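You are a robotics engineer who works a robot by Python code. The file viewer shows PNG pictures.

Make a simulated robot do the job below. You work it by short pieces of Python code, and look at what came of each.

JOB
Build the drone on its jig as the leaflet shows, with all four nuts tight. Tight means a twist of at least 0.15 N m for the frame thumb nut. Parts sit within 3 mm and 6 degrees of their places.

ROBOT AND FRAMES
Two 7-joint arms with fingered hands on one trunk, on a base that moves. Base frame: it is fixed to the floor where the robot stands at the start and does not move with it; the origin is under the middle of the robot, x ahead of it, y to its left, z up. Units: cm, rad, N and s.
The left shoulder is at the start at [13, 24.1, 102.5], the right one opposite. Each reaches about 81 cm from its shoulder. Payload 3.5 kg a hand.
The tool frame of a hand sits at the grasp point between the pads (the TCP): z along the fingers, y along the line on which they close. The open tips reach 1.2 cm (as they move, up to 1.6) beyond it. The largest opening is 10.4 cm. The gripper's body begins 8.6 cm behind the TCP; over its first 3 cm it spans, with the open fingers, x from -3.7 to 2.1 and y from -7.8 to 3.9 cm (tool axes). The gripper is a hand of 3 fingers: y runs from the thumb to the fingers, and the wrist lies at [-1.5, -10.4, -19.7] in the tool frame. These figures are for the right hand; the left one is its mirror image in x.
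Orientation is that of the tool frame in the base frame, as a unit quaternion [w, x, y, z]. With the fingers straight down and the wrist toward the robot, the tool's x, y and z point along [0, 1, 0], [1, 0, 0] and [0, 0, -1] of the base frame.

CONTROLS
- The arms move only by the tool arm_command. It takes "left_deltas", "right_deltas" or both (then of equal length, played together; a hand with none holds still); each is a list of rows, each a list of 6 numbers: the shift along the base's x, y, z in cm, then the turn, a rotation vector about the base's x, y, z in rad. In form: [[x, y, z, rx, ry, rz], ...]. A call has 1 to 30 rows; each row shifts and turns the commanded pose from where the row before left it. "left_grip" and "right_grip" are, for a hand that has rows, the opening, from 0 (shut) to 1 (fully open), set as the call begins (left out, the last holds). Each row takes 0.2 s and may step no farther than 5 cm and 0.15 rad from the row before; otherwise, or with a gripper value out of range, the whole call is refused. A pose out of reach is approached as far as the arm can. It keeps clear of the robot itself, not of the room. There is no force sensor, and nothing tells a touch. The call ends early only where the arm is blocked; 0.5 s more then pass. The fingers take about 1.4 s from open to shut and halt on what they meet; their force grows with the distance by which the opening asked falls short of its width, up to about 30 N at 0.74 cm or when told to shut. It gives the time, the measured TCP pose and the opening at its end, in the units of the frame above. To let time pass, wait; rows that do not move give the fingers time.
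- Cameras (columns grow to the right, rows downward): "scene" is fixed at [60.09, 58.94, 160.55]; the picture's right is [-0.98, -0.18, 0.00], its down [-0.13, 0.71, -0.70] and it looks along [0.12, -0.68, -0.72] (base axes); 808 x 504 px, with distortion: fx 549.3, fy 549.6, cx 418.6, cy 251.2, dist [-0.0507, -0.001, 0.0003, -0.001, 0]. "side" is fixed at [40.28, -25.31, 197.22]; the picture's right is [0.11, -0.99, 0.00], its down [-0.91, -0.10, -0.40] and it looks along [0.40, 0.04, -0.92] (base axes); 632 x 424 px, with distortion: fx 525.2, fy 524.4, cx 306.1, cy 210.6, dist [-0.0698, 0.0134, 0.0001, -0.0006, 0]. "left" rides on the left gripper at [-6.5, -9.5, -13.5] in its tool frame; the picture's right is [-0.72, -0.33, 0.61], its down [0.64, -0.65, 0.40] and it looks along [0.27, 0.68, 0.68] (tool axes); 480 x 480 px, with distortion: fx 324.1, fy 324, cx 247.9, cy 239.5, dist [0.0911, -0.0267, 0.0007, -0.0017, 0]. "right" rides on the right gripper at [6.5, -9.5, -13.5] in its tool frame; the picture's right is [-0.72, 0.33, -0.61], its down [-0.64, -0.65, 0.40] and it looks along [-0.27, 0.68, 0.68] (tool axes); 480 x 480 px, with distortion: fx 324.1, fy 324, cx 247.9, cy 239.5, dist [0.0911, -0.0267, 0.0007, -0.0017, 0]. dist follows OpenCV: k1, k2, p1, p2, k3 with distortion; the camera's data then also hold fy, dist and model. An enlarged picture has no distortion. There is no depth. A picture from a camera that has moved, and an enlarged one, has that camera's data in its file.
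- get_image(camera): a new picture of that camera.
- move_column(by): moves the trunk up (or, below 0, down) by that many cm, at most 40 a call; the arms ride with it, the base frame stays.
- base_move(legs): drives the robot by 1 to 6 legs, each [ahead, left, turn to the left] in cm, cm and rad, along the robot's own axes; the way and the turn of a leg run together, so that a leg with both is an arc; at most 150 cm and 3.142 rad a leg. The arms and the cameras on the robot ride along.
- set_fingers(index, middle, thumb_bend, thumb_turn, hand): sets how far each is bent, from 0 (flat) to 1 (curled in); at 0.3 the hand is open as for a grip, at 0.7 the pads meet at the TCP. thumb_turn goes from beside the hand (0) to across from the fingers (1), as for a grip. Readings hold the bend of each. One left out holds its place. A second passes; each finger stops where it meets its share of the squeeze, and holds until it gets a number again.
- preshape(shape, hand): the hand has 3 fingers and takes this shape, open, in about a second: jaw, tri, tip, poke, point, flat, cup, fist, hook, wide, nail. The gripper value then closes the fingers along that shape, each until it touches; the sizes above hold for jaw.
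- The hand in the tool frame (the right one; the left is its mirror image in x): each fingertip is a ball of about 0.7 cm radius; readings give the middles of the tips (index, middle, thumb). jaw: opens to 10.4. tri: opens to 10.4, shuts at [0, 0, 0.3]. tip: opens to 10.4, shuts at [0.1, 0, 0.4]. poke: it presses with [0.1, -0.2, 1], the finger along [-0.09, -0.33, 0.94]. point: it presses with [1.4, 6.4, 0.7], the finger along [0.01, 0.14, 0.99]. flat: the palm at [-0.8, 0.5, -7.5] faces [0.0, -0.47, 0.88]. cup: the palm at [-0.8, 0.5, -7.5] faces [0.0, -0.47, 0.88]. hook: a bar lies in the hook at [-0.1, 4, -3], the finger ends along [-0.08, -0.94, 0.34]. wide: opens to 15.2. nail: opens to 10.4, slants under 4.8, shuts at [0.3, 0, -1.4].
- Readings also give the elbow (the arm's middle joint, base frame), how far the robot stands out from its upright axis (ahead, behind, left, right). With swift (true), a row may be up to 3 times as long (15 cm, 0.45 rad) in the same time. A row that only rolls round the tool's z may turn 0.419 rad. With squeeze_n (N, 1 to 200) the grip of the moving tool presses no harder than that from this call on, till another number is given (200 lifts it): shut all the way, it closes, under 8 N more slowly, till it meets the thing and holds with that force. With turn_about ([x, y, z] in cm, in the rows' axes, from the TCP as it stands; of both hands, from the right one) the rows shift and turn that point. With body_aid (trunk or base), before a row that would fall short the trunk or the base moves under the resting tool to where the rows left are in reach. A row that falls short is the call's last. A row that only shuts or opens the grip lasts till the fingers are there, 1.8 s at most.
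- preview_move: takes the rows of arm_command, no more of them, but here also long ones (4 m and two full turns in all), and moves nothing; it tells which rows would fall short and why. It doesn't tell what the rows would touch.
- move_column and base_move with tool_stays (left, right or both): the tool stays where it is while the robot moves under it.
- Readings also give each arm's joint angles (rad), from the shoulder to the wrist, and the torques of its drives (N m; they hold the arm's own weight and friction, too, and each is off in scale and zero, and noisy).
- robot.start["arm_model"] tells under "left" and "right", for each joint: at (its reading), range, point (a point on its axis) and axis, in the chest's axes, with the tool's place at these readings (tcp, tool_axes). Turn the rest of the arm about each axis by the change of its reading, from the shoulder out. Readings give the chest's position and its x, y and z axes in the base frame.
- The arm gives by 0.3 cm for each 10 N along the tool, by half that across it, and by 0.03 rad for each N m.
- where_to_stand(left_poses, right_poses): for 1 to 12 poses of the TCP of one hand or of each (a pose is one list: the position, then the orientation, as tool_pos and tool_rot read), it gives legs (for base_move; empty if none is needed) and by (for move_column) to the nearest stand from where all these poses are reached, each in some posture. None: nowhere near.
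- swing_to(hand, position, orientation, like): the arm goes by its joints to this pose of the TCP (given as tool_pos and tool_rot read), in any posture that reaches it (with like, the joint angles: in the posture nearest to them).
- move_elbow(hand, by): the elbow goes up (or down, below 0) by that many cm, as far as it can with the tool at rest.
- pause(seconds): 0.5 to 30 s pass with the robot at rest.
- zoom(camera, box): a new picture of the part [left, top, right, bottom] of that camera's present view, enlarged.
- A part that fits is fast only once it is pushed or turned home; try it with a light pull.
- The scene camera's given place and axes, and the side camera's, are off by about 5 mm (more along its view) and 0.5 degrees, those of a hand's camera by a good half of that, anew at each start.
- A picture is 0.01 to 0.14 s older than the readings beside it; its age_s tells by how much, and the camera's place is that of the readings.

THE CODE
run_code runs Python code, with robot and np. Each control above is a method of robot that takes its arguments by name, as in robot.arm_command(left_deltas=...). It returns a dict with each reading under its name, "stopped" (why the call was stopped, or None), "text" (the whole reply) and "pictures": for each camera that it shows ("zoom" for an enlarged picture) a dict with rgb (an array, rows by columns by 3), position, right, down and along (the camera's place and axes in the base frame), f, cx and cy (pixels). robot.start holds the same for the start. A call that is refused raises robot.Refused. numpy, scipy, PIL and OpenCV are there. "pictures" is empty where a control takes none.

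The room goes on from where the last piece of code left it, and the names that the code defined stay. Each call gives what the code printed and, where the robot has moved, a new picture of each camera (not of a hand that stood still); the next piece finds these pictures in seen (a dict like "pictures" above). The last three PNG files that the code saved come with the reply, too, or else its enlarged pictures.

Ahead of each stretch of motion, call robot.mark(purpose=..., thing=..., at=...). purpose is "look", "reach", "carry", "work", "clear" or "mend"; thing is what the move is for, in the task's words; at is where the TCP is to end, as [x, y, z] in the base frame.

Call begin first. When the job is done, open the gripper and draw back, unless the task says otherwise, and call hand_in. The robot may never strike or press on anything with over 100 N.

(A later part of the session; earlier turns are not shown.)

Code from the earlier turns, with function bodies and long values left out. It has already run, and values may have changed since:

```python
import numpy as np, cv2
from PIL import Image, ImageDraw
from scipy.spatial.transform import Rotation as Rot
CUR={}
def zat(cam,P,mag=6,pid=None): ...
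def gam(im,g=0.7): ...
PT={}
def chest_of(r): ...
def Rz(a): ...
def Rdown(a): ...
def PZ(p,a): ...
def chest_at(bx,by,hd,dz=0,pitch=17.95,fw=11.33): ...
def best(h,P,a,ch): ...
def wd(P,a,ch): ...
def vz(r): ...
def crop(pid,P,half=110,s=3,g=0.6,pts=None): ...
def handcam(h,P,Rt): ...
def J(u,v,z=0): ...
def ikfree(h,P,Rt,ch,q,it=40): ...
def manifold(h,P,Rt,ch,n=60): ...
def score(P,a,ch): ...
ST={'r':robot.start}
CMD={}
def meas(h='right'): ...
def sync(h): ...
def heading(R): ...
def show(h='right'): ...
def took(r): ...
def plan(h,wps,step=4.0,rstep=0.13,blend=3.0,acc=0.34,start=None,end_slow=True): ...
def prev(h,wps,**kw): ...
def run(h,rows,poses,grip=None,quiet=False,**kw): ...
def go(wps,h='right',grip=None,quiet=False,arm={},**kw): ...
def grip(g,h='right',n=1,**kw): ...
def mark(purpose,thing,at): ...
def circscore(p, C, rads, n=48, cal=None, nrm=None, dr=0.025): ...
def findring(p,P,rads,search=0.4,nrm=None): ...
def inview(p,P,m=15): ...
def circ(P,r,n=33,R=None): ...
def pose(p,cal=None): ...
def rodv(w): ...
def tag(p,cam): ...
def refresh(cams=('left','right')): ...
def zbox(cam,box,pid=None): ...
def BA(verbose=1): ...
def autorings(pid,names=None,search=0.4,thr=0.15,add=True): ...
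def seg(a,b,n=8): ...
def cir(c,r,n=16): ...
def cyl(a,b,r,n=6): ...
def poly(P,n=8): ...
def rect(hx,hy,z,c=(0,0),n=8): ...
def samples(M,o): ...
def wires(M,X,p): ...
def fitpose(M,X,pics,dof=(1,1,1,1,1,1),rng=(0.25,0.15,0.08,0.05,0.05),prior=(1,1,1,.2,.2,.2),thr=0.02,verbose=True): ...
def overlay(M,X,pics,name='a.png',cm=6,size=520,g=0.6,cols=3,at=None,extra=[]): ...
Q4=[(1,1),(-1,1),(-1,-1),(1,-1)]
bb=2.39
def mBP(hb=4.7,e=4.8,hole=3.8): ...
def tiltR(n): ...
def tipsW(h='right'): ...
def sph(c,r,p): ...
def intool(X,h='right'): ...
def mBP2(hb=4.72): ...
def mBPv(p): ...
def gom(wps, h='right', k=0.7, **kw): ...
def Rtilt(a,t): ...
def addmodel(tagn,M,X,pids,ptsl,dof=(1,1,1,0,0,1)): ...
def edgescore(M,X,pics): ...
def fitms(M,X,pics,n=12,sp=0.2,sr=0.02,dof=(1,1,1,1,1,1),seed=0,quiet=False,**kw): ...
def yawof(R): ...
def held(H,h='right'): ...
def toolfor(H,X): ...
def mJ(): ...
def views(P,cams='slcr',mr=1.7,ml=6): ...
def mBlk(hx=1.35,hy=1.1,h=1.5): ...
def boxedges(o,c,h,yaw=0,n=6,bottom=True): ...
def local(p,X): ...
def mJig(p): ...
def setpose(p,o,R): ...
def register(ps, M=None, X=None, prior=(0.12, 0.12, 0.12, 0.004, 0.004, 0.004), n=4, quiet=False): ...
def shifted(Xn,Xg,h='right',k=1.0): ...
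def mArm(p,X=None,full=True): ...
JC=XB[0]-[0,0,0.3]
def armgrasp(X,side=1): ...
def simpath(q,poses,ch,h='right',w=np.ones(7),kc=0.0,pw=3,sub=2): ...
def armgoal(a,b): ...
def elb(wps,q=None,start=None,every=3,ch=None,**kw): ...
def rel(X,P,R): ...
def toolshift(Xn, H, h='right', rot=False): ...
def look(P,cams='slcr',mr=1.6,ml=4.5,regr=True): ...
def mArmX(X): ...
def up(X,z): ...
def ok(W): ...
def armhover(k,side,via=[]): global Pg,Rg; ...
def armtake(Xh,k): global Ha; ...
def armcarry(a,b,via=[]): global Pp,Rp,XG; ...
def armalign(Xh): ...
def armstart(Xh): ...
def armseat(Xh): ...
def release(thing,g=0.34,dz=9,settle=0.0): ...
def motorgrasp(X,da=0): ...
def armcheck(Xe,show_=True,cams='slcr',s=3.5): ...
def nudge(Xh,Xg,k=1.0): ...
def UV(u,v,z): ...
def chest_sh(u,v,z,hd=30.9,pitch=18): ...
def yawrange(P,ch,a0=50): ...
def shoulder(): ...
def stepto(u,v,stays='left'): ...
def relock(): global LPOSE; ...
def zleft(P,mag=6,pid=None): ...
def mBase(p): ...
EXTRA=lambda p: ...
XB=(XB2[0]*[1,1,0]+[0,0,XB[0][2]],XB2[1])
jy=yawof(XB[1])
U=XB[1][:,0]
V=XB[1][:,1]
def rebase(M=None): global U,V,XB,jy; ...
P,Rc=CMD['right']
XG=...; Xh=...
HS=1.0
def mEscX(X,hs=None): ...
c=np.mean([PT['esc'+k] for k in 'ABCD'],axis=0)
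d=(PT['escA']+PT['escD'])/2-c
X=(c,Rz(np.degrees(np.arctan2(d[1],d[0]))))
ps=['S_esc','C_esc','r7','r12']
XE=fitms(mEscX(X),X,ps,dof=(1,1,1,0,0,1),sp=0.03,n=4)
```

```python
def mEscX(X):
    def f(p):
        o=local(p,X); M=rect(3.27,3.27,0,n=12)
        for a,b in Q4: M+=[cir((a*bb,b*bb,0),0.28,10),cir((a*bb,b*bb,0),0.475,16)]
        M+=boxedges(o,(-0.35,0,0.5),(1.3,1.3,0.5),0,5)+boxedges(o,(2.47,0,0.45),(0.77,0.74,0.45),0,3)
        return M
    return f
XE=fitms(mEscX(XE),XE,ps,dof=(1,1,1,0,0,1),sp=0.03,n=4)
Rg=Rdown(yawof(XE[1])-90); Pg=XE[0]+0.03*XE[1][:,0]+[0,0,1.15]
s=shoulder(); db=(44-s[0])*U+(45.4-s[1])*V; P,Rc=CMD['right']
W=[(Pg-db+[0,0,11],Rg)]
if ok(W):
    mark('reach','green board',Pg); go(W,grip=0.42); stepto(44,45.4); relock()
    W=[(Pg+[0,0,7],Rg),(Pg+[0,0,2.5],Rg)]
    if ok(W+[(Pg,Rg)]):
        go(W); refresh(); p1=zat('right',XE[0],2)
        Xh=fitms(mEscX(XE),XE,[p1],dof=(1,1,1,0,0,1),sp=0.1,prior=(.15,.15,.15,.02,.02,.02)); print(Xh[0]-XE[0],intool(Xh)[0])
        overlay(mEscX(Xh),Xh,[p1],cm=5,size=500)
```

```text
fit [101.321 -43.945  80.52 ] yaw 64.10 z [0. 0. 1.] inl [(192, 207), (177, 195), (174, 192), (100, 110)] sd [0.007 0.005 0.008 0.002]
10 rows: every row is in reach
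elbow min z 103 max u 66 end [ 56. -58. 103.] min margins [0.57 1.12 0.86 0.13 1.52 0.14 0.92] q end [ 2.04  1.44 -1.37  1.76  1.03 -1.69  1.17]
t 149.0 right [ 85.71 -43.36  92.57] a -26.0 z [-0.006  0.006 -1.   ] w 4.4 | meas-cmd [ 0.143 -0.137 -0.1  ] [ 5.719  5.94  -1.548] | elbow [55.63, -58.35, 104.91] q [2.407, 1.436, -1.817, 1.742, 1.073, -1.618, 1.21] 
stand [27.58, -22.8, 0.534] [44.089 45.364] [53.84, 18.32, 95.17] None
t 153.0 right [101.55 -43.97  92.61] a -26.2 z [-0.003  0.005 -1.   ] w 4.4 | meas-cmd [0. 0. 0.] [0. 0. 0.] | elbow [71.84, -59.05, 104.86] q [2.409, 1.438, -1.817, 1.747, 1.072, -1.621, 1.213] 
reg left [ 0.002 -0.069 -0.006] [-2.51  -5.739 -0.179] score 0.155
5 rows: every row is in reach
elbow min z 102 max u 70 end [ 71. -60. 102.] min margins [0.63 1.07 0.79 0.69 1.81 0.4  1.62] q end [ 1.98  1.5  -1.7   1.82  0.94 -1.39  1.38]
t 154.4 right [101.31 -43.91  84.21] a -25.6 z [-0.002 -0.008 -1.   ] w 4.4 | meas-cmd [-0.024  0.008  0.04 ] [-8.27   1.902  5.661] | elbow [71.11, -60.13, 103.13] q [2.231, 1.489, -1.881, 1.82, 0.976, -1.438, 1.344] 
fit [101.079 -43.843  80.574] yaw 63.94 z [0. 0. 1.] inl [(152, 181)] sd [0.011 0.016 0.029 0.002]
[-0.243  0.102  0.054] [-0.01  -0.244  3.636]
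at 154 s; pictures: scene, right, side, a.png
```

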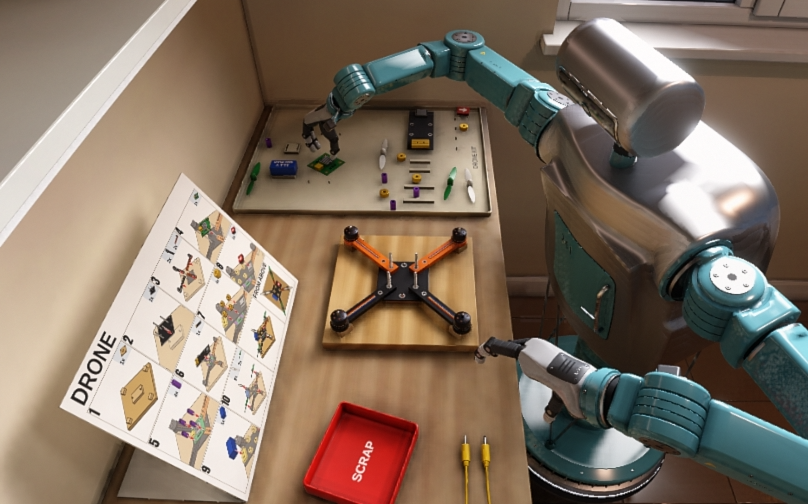

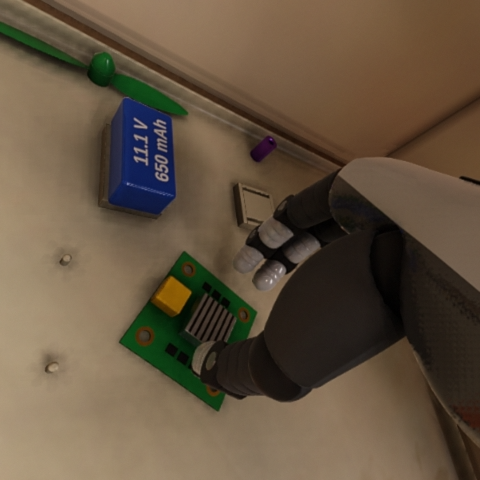

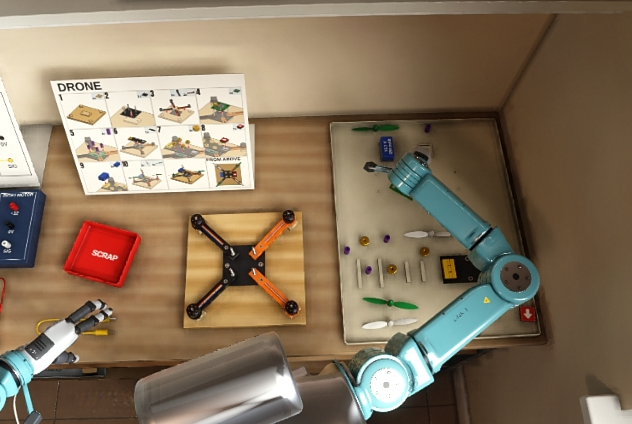

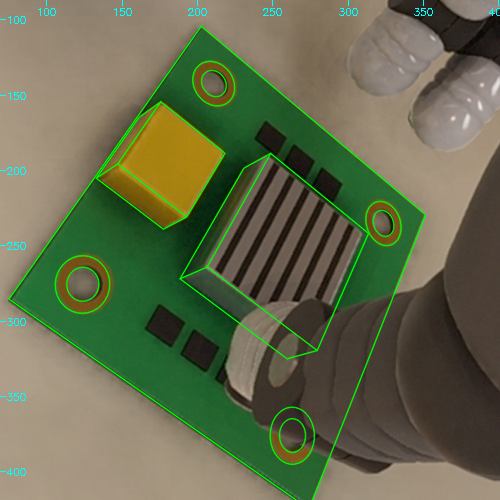

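```python
import glob,inspect
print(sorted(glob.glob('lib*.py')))
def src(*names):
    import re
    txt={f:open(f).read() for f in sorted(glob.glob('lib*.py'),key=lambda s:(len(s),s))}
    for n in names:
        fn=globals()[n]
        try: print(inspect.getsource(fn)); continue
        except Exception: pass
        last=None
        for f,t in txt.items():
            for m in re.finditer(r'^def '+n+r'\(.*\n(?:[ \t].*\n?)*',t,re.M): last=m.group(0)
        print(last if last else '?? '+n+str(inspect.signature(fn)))
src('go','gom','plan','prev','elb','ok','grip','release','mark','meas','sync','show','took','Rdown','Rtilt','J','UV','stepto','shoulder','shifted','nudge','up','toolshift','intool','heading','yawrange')
```

```text
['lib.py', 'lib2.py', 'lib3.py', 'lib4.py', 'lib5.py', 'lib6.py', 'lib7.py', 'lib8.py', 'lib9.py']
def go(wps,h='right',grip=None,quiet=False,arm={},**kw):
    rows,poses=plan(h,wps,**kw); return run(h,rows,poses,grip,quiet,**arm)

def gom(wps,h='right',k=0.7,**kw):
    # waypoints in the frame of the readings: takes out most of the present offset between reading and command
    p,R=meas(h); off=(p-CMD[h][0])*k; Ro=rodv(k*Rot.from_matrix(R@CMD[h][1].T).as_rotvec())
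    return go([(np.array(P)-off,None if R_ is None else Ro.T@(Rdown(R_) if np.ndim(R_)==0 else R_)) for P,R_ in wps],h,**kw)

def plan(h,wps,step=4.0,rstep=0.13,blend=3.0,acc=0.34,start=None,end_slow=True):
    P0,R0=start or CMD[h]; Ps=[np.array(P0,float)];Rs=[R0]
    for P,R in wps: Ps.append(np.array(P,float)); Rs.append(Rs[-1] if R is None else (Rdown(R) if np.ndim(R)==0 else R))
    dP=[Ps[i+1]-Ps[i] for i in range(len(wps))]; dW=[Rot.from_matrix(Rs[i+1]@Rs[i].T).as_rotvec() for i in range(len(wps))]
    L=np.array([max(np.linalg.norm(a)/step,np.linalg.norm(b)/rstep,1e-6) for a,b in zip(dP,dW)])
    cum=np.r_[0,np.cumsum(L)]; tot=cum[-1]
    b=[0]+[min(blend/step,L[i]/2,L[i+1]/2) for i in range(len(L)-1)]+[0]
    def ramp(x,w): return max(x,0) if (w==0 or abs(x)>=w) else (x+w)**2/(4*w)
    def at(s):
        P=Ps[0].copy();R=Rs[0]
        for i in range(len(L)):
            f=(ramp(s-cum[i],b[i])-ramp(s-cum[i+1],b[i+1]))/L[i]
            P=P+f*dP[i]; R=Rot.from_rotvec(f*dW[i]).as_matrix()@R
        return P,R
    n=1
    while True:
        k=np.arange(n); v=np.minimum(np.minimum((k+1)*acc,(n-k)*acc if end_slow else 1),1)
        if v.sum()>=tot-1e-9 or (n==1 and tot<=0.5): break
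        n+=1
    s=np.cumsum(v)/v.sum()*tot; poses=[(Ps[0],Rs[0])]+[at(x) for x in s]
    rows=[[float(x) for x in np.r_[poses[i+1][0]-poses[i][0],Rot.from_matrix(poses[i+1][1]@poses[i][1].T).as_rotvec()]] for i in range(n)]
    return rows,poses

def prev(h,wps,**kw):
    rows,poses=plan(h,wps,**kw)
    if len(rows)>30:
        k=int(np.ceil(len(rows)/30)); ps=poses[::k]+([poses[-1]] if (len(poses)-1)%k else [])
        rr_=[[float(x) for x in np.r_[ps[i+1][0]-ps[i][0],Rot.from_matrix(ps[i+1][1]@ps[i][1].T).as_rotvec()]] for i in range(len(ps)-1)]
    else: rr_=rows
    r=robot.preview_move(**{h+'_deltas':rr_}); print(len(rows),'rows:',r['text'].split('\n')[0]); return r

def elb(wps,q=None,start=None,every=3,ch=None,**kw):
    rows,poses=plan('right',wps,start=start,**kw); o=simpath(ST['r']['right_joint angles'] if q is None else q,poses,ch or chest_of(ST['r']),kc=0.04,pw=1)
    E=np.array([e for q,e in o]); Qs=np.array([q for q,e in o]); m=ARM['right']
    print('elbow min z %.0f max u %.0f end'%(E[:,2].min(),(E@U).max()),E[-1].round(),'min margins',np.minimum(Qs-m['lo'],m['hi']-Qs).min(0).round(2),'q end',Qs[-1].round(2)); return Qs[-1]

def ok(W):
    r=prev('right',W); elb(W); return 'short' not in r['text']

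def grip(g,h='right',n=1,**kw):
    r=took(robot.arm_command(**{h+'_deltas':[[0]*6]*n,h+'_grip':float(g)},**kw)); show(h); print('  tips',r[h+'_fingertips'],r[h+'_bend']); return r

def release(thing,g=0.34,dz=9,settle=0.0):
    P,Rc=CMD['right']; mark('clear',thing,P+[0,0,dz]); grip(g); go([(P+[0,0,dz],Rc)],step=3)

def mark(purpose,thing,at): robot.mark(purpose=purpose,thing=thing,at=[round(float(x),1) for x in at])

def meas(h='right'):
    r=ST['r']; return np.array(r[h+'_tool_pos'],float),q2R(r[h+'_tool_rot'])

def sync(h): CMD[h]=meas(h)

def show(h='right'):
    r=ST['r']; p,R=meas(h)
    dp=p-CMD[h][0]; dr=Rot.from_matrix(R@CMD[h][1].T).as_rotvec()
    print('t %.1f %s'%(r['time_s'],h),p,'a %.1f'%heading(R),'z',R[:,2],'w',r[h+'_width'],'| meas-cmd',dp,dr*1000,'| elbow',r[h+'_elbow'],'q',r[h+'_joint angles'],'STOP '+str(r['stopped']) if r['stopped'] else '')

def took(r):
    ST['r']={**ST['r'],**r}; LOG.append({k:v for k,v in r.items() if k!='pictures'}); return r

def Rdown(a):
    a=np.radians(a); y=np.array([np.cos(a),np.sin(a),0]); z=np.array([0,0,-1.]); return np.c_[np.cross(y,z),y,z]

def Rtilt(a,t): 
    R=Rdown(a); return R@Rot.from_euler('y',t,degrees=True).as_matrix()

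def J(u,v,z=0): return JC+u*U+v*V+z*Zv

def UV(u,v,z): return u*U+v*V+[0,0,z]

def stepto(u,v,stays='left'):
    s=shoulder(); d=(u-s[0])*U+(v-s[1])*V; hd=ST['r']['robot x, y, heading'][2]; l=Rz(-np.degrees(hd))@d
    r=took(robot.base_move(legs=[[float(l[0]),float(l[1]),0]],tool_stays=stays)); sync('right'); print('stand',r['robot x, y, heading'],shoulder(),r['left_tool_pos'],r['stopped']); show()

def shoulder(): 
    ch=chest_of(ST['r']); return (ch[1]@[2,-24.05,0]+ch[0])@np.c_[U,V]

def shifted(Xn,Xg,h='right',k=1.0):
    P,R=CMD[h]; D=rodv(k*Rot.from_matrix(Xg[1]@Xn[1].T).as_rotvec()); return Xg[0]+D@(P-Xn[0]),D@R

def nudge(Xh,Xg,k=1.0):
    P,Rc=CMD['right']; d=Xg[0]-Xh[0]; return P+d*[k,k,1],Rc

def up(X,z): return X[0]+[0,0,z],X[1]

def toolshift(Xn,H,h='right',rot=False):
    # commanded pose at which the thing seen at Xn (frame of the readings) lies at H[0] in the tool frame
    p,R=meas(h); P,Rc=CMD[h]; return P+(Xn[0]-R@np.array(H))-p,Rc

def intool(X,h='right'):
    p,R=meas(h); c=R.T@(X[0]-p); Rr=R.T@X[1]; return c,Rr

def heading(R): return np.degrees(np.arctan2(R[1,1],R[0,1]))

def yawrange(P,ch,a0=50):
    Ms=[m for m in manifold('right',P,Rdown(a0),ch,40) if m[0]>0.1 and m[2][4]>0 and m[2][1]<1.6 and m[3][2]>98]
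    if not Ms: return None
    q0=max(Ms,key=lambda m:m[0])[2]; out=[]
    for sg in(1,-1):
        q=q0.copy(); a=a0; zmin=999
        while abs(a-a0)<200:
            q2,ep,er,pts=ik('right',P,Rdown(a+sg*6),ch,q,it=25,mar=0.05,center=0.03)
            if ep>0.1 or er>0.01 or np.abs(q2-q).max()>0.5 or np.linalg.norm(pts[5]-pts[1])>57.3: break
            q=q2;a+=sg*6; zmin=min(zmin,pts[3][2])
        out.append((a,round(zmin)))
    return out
at 154 s; pictures: none, as the robot has not moved
```

```python
refresh(); show()
print(CMD['right'][0],heading(CMD['right'][1]))
print('Xh',Xh[0],yawof(Xh[1]),'XE',XE[0],yawof(XE[1]))
vs=views(XE[0],'scr',mr=1.5)
overlay(mEscX(Xh),Xh,vs,cm=7,size=530)
print(tipsW())
Image.fromarray(gam(CUR['side']['rgb'])).resize((1264,848),Image.BICUBIC).save('b.png')
Image.fromarray(gam(CUR['scene']['rgb'])).resize((1616,1008),Image.BICUBIC).save('c.png')
```

```text
t 154.4 right [101.31 -43.91  84.21] a -25.6 z [-0.002 -0.008 -1.   ] w 4.4 | meas-cmd [-0.024  0.008  0.04 ] [-8.27   1.902  5.661] | elbow [71.11, -60.13, 103.13] q [2.231, 1.489, -1.881, 1.82, 0.976, -1.438, 1.344] 
[101.334 -43.918  84.17 ] -25.900551323103453
Xh [101.079 -43.843  80.574] 63.939322971735336 XE [101.321 -43.945  80.52 ] 64.09944867689654
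[[104.282 -44.604  83.81 ]
 [103.424 -46.189  83.815]
 [ 98.653 -42.652  83.915]]
at 154 s; pictures: a.png, b.png, c.png
```

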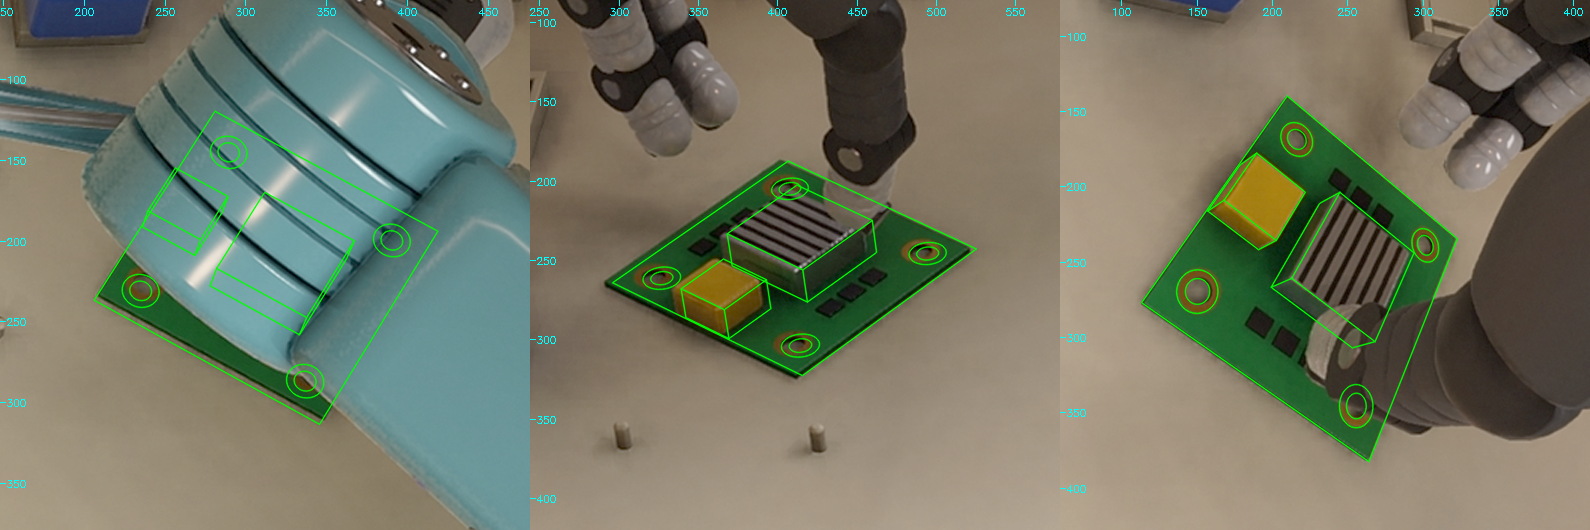

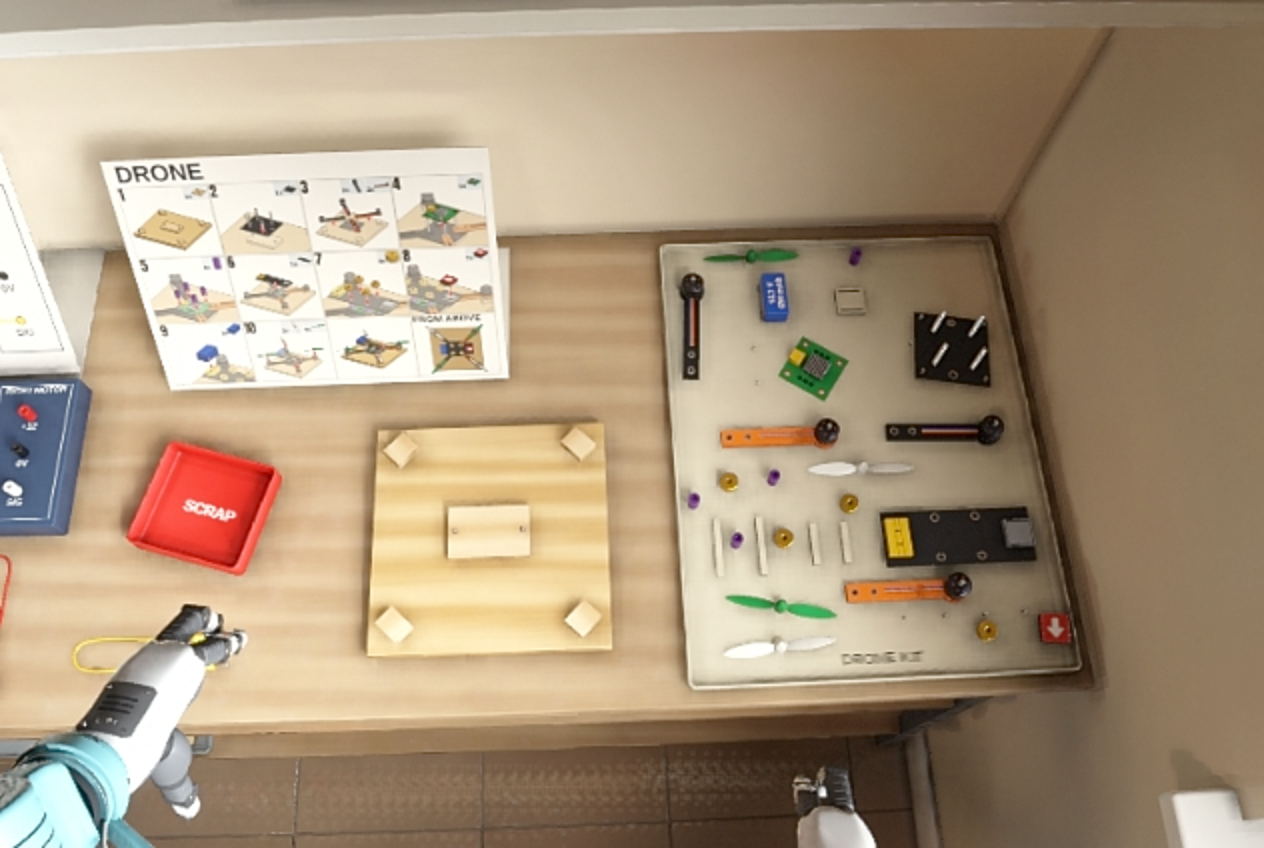

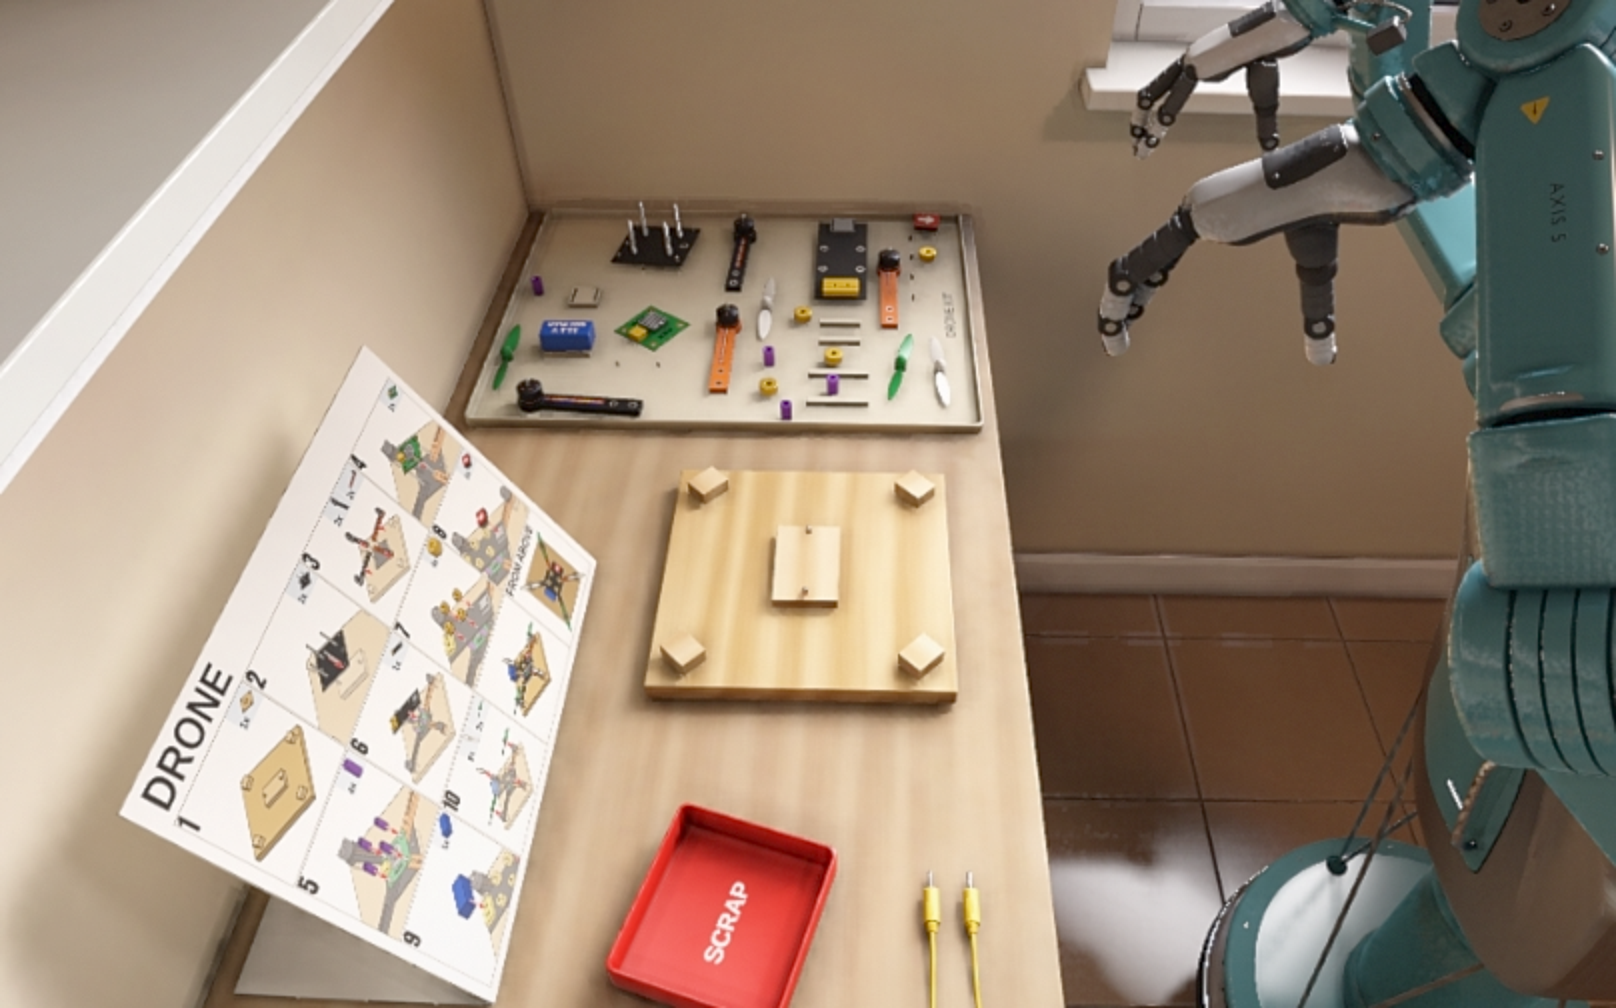

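```python
P,Rc=CMD['right']; Pg=P+[0,0,-2.6]-0.18*Rc[:,1]
mark('reach','green board',Pg)
go([(Pg,None)],step=2)
grip(0.0,squeeze_n=9)
refresh(); vs=views(XE[0],'cr',mr=1.5)
X1=fitms(mEscX(Xh),Xh,vs[1:],dof=(1,1,0,0,0,1),n=6); print(intool(X1)[0])
overlay(mEscX(X1),X1,vs,cm=6,size=700); print(tipsW())
```

```text
t 155.5 right [101.23 -43.79  81.79] a -25.7 z [ 0.    -0.004 -1.   ] w 4.4 | meas-cmd [0.057 0.05  0.22 ] [-4.451 -0.427  2.903] | elbow [71.19, -59.83, 102.91] q [2.175, 1.491, -1.904, 1.827, 0.942, -1.382, 1.395] 
t 156.2 right [101.12 -43.76  81.86] a -25.7 z [-0.002 -0.001 -1.   ] w 3.26 | meas-cmd [-0.053  0.08   0.29 ] [-1.061  1.695  2.903] | elbow [71.19, -59.83, 102.91] q [2.176, 1.491, -1.902, 1.826, 0.949, -1.382, 1.391] 
  tips [[0.59, 2.3, 0.43], [-1.11, 2.12, 0.39], [-0.02, -2.58, 0.32]] [0.58, 0.59, 0.57, 1.0]
fit [101.082 -43.896  80.574] yaw 63.70 z [0. 0. 1.] inl [(126, 160)] sd [0.009 0.009 0.003]
[-0.137  0.027  1.286]
[[103.447 -44.228  81.427]
 [102.547 -45.681  81.47 ]
 [ 98.787 -42.658  81.543]]
at 156 s; pictures: scene, right, side, a.png
```

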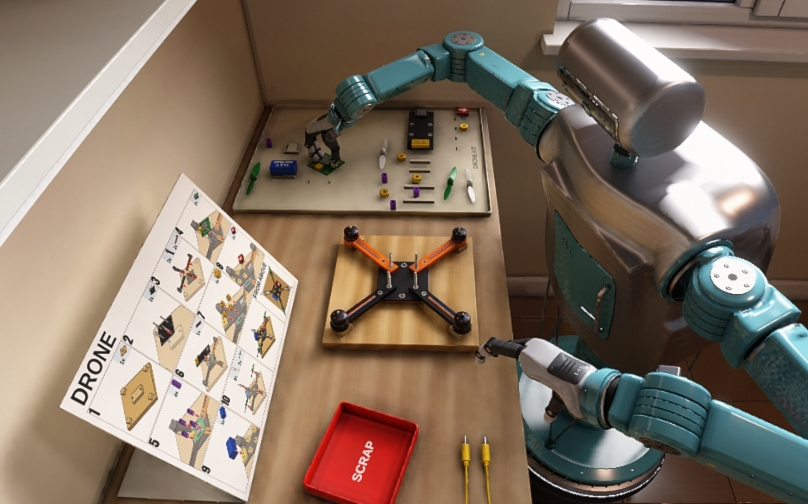

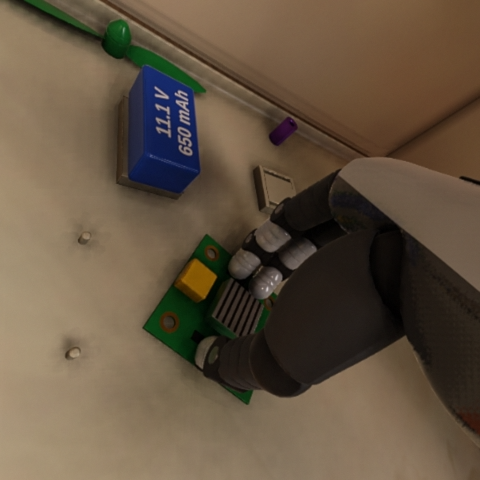

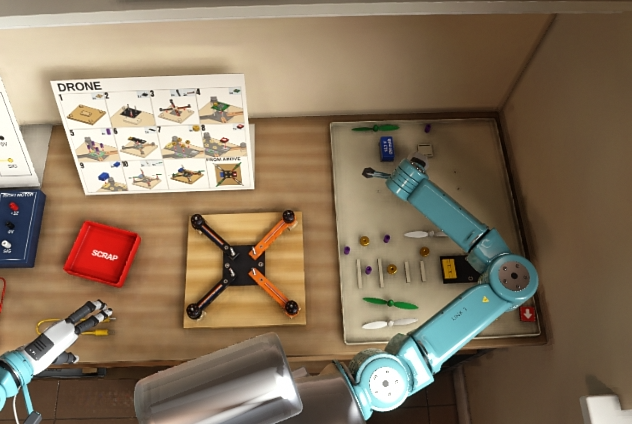

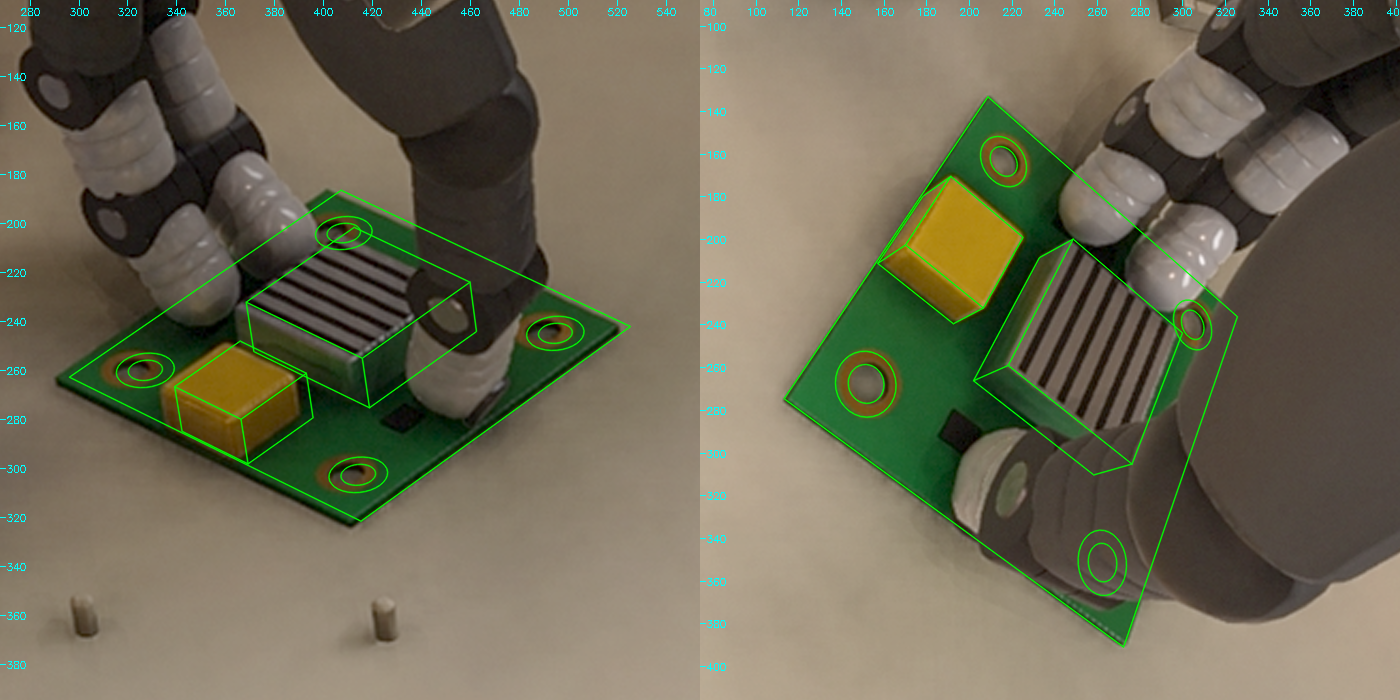

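```python
P,Rc=CMD['right']
go([(P+[0,0,0.2],None)],grip=0.0,arm=dict(squeeze_n=12))
took(robot.pause(seconds=0.5)); show(); print(ST['r']['right_fingertips'])
refresh(); vs=views(XE[0],'cr',mr=1.5)
X1=fitms(mEscX(Xh),X1,vs[1:],dof=(1,1,0,0,0,1),n=6); print(intool(X1)[0])
overlay(mEscX(X1),X1,vs,cm=5,size=750); print(tipsW())
```

```text
t 156.9 right [101.11 -43.76  81.89] a -25.7 z [-0.002 -0.004 -1.   ] w 2.12 | meas-cmd [-0.063  0.08   0.12 ] [-3.817  2.329  2.903] | elbow [71.19, -59.83, 102.91] q [2.176, 1.491, -1.901, 1.829, 0.948, -1.388, 1.391] 
t 157.4 right [101.16 -43.84  81.78] a -25.7 z [-0.002 -0.004 -1.   ] w 2.35 | meas-cmd [-0.013 -0.     0.01 ] [-3.817  2.329  2.903] | elbow [71.19, -59.83, 102.91] q [2.176, 1.491, -1.901, 1.829, 0.946, -1.386, 1.391] 
[[0.6, 1.69, 0.38], [-1.15, 1.83, 0.3], [-0.05, -1.87, 0.27]]
fit [101.087 -43.768  80.574] yaw 65.26 z [0. 0. 1.] inl [(140, 168)] sd [0.008 0.008 0.003]
[ 0.039 -0.096  1.206]
[[102.942 -44.035  81.397]
 [102.308 -45.672  81.484]
 [ 99.453 -43.074  81.511]]
at 157 s; pictures: scene, right, side, a.png
```

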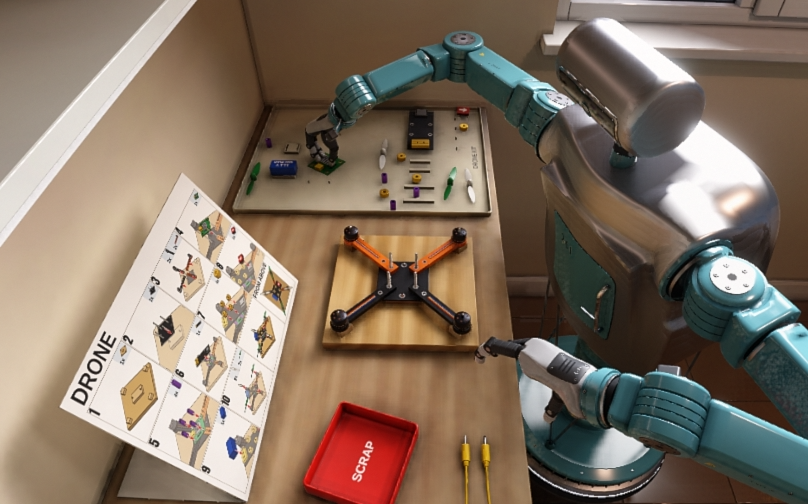

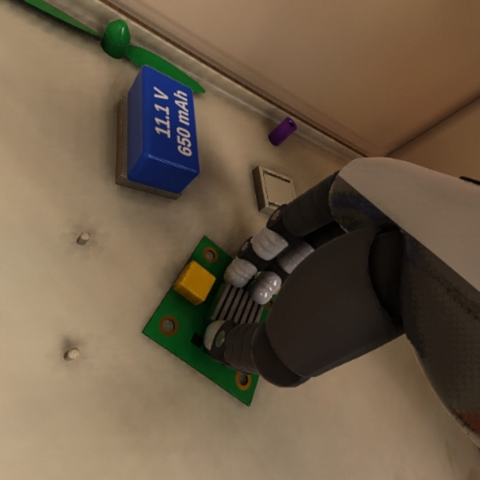

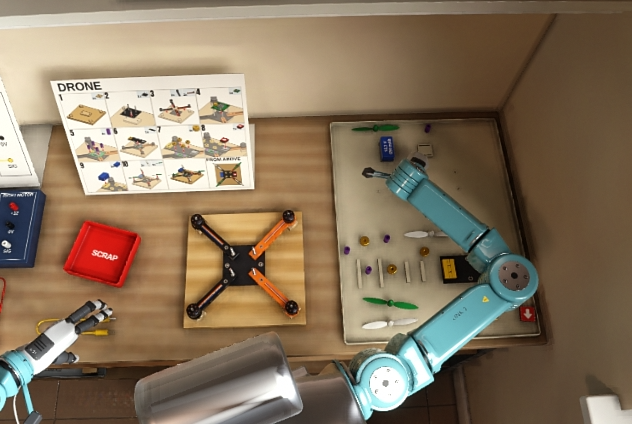

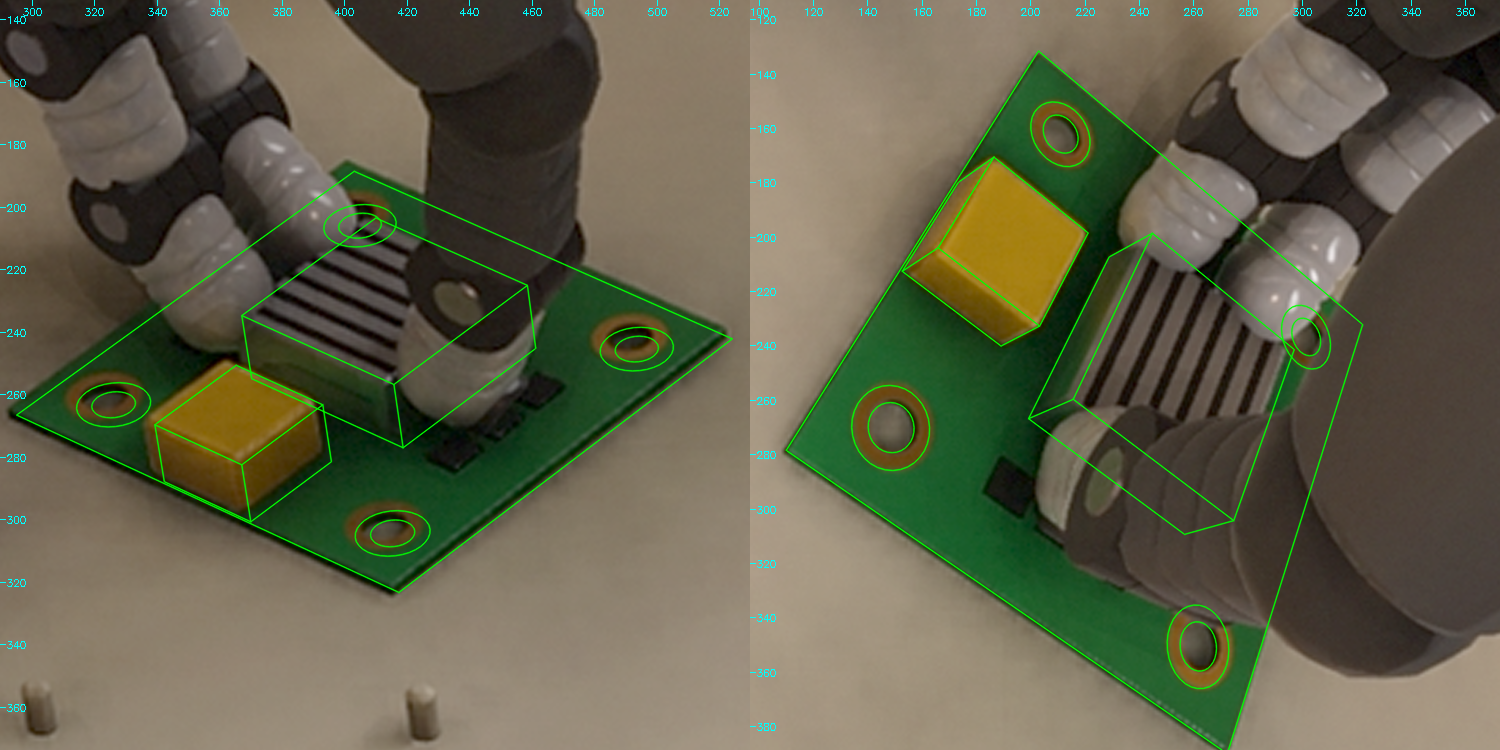

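```python
P,Rc=CMD['right']; H=intool(X1)
mark('carry','green board',XB[0]+[0,0,2.3])
go([(P+[0,0,3],None)],step=1.5)
refresh(); Xe=held(H); vs=views(Xe[0],'cr',mr=1.5)
X1=fitms(mEscX(Xe),Xe,vs[1:],n=8,sp=0.1,sr=0.02,prior=(.2,.2,.2,.1,.1,.1)); H=intool(X1); print(H[0],Rot.from_matrix(H[1]@Rdown(-90).T).as_rotvec())
overlay(mEscX(X1),X1,vs,cm=5,size=750); print(ST['r']['right_fingertips'])
```

```text
t 158.5 right [101.19 -43.97  84.71] a -25.8 z [-0.002 -0.004 -1.   ] w 2.33 | meas-cmd [ 0.017 -0.13  -0.06 ] [-3.819  2.33   1.209] | elbow [70.5, -59.84, 103.15] q [2.213, 1.492, -1.845, 1.826, 0.981, -1.457, 1.335] 
fit [101.137 -44.044  83.547] yaw 65.08 z [0.001 0.005 1.   ] inl [(148, 166)] sd [0.016 0.025 0.037 0.007 0.005 0.003]
[-0.085 -0.015  1.163] [-0.002 -0.001 -0.016]
[[0.6, 1.69, 0.38], [-1.15, 1.83, 0.3], [-0.05, -1.87, 0.27]]
at 159 s; pictures: scene, right, side, a.png
```

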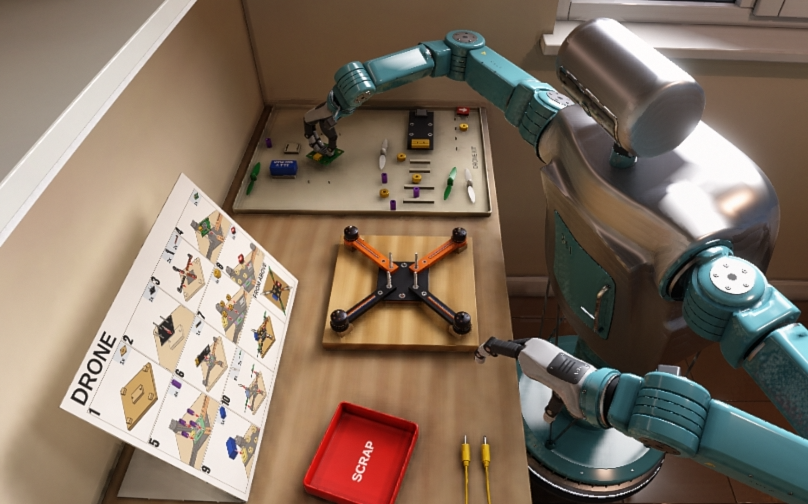

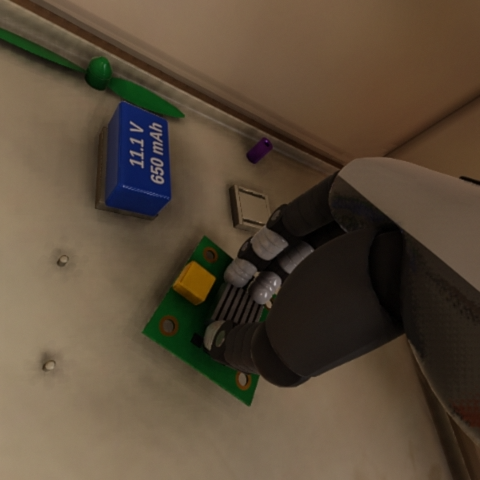

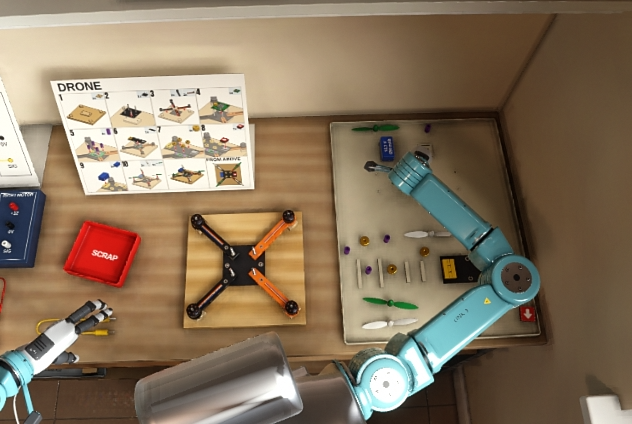

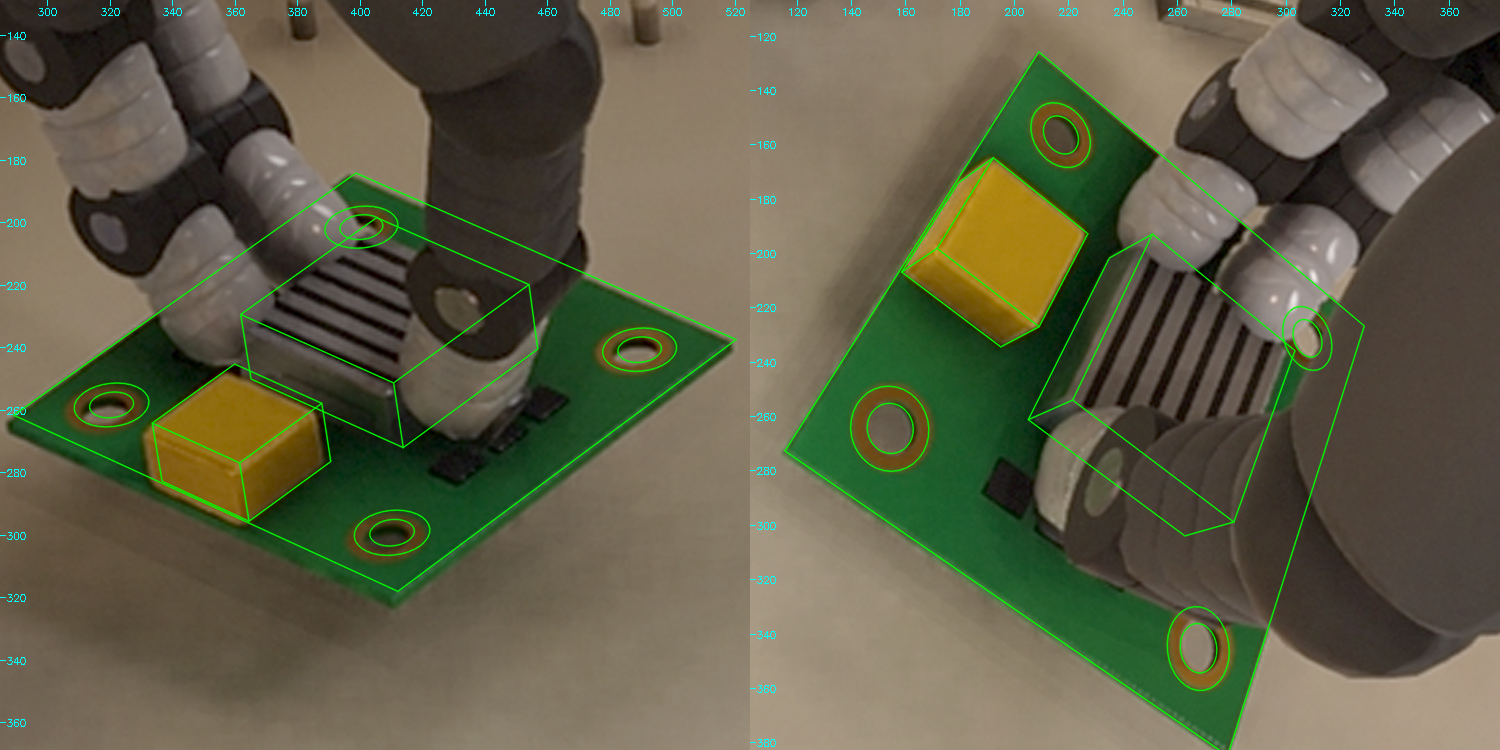

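```python
XG=(XB[0]+[0,0,1.08],Rz(jy+180))
Pt,Rt=toolfor(H,up(XG,3.64+0.18+0.45))
P,Rc=CMD['right']
W=[(P+[-3,4,6.5],-22),(Pt+[2.5,-3.5,1.6],heading(Rt)-3),(Pt,Rt)]
print(Pt,heading(Rt))
if ok(W):
    go(W)
    def esccheck(Xe,cams='slcr'):
        v=look(Xe[0],cams); vs=list(v.values())
        Xh=fitms(mEscX(Xe),Xe,vs,n=14,sp=0.12,sr=0.02,prior=(.3,.3,.3,.1,.1,.1)); print('err',Xh[0]-XG[0],'yaw',round(yawof(Xh[1])-yawof(XG[1]),2))
        overlay(mEscX(Xh),Xh,vs,cm=6,size=620,cols=2,extra=[(mBase,XB)]); return Xh,v
    Xh,v=esccheck(held(H))
```

```text
[74.996 -7.427 90.054] 7.59005695365886
15 rows: every row is in reach
elbow min z 103 max u 70 end [ 81. -32. 103.] min margins [ 0.79  0.87  0.79  0.2   1.66 -0.1   1.05] q end [ 1.89  0.47 -1.29  2.23  1.15 -2.11  1.96]
t 162.0 right [74.93 -7.47 90.03] a 7.5 z [-0.007 -0.002 -1.   ] w 2.33 | meas-cmd [-0.066 -0.043 -0.024] [-2.634  5.104 -0.835] | elbow [79.42, -34.01, 113.64] q [2.314, 0.49, -1.709, 2.224, 1.36, -1.728, 2.084] 
reg left [-0.106  0.079  0.044] [1.107 2.68  0.017] score 0.140
reg right [ 0.082  0.07  -0.157] [5.3   0.105 0.877] score 0.117
fit [75.112 -7.452 88.685] yaw 98.39 z [0.001 0.016 1.   ] inl [(72, 95), (167, 187), (121, 144), (143, 163)] sd [0.006 0.005 0.005 0.002 0.002 0.002]
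err [0.122 0.059 4.064] yaw -0.11
at 162 s; pictures: scene, right, side, a.png
```

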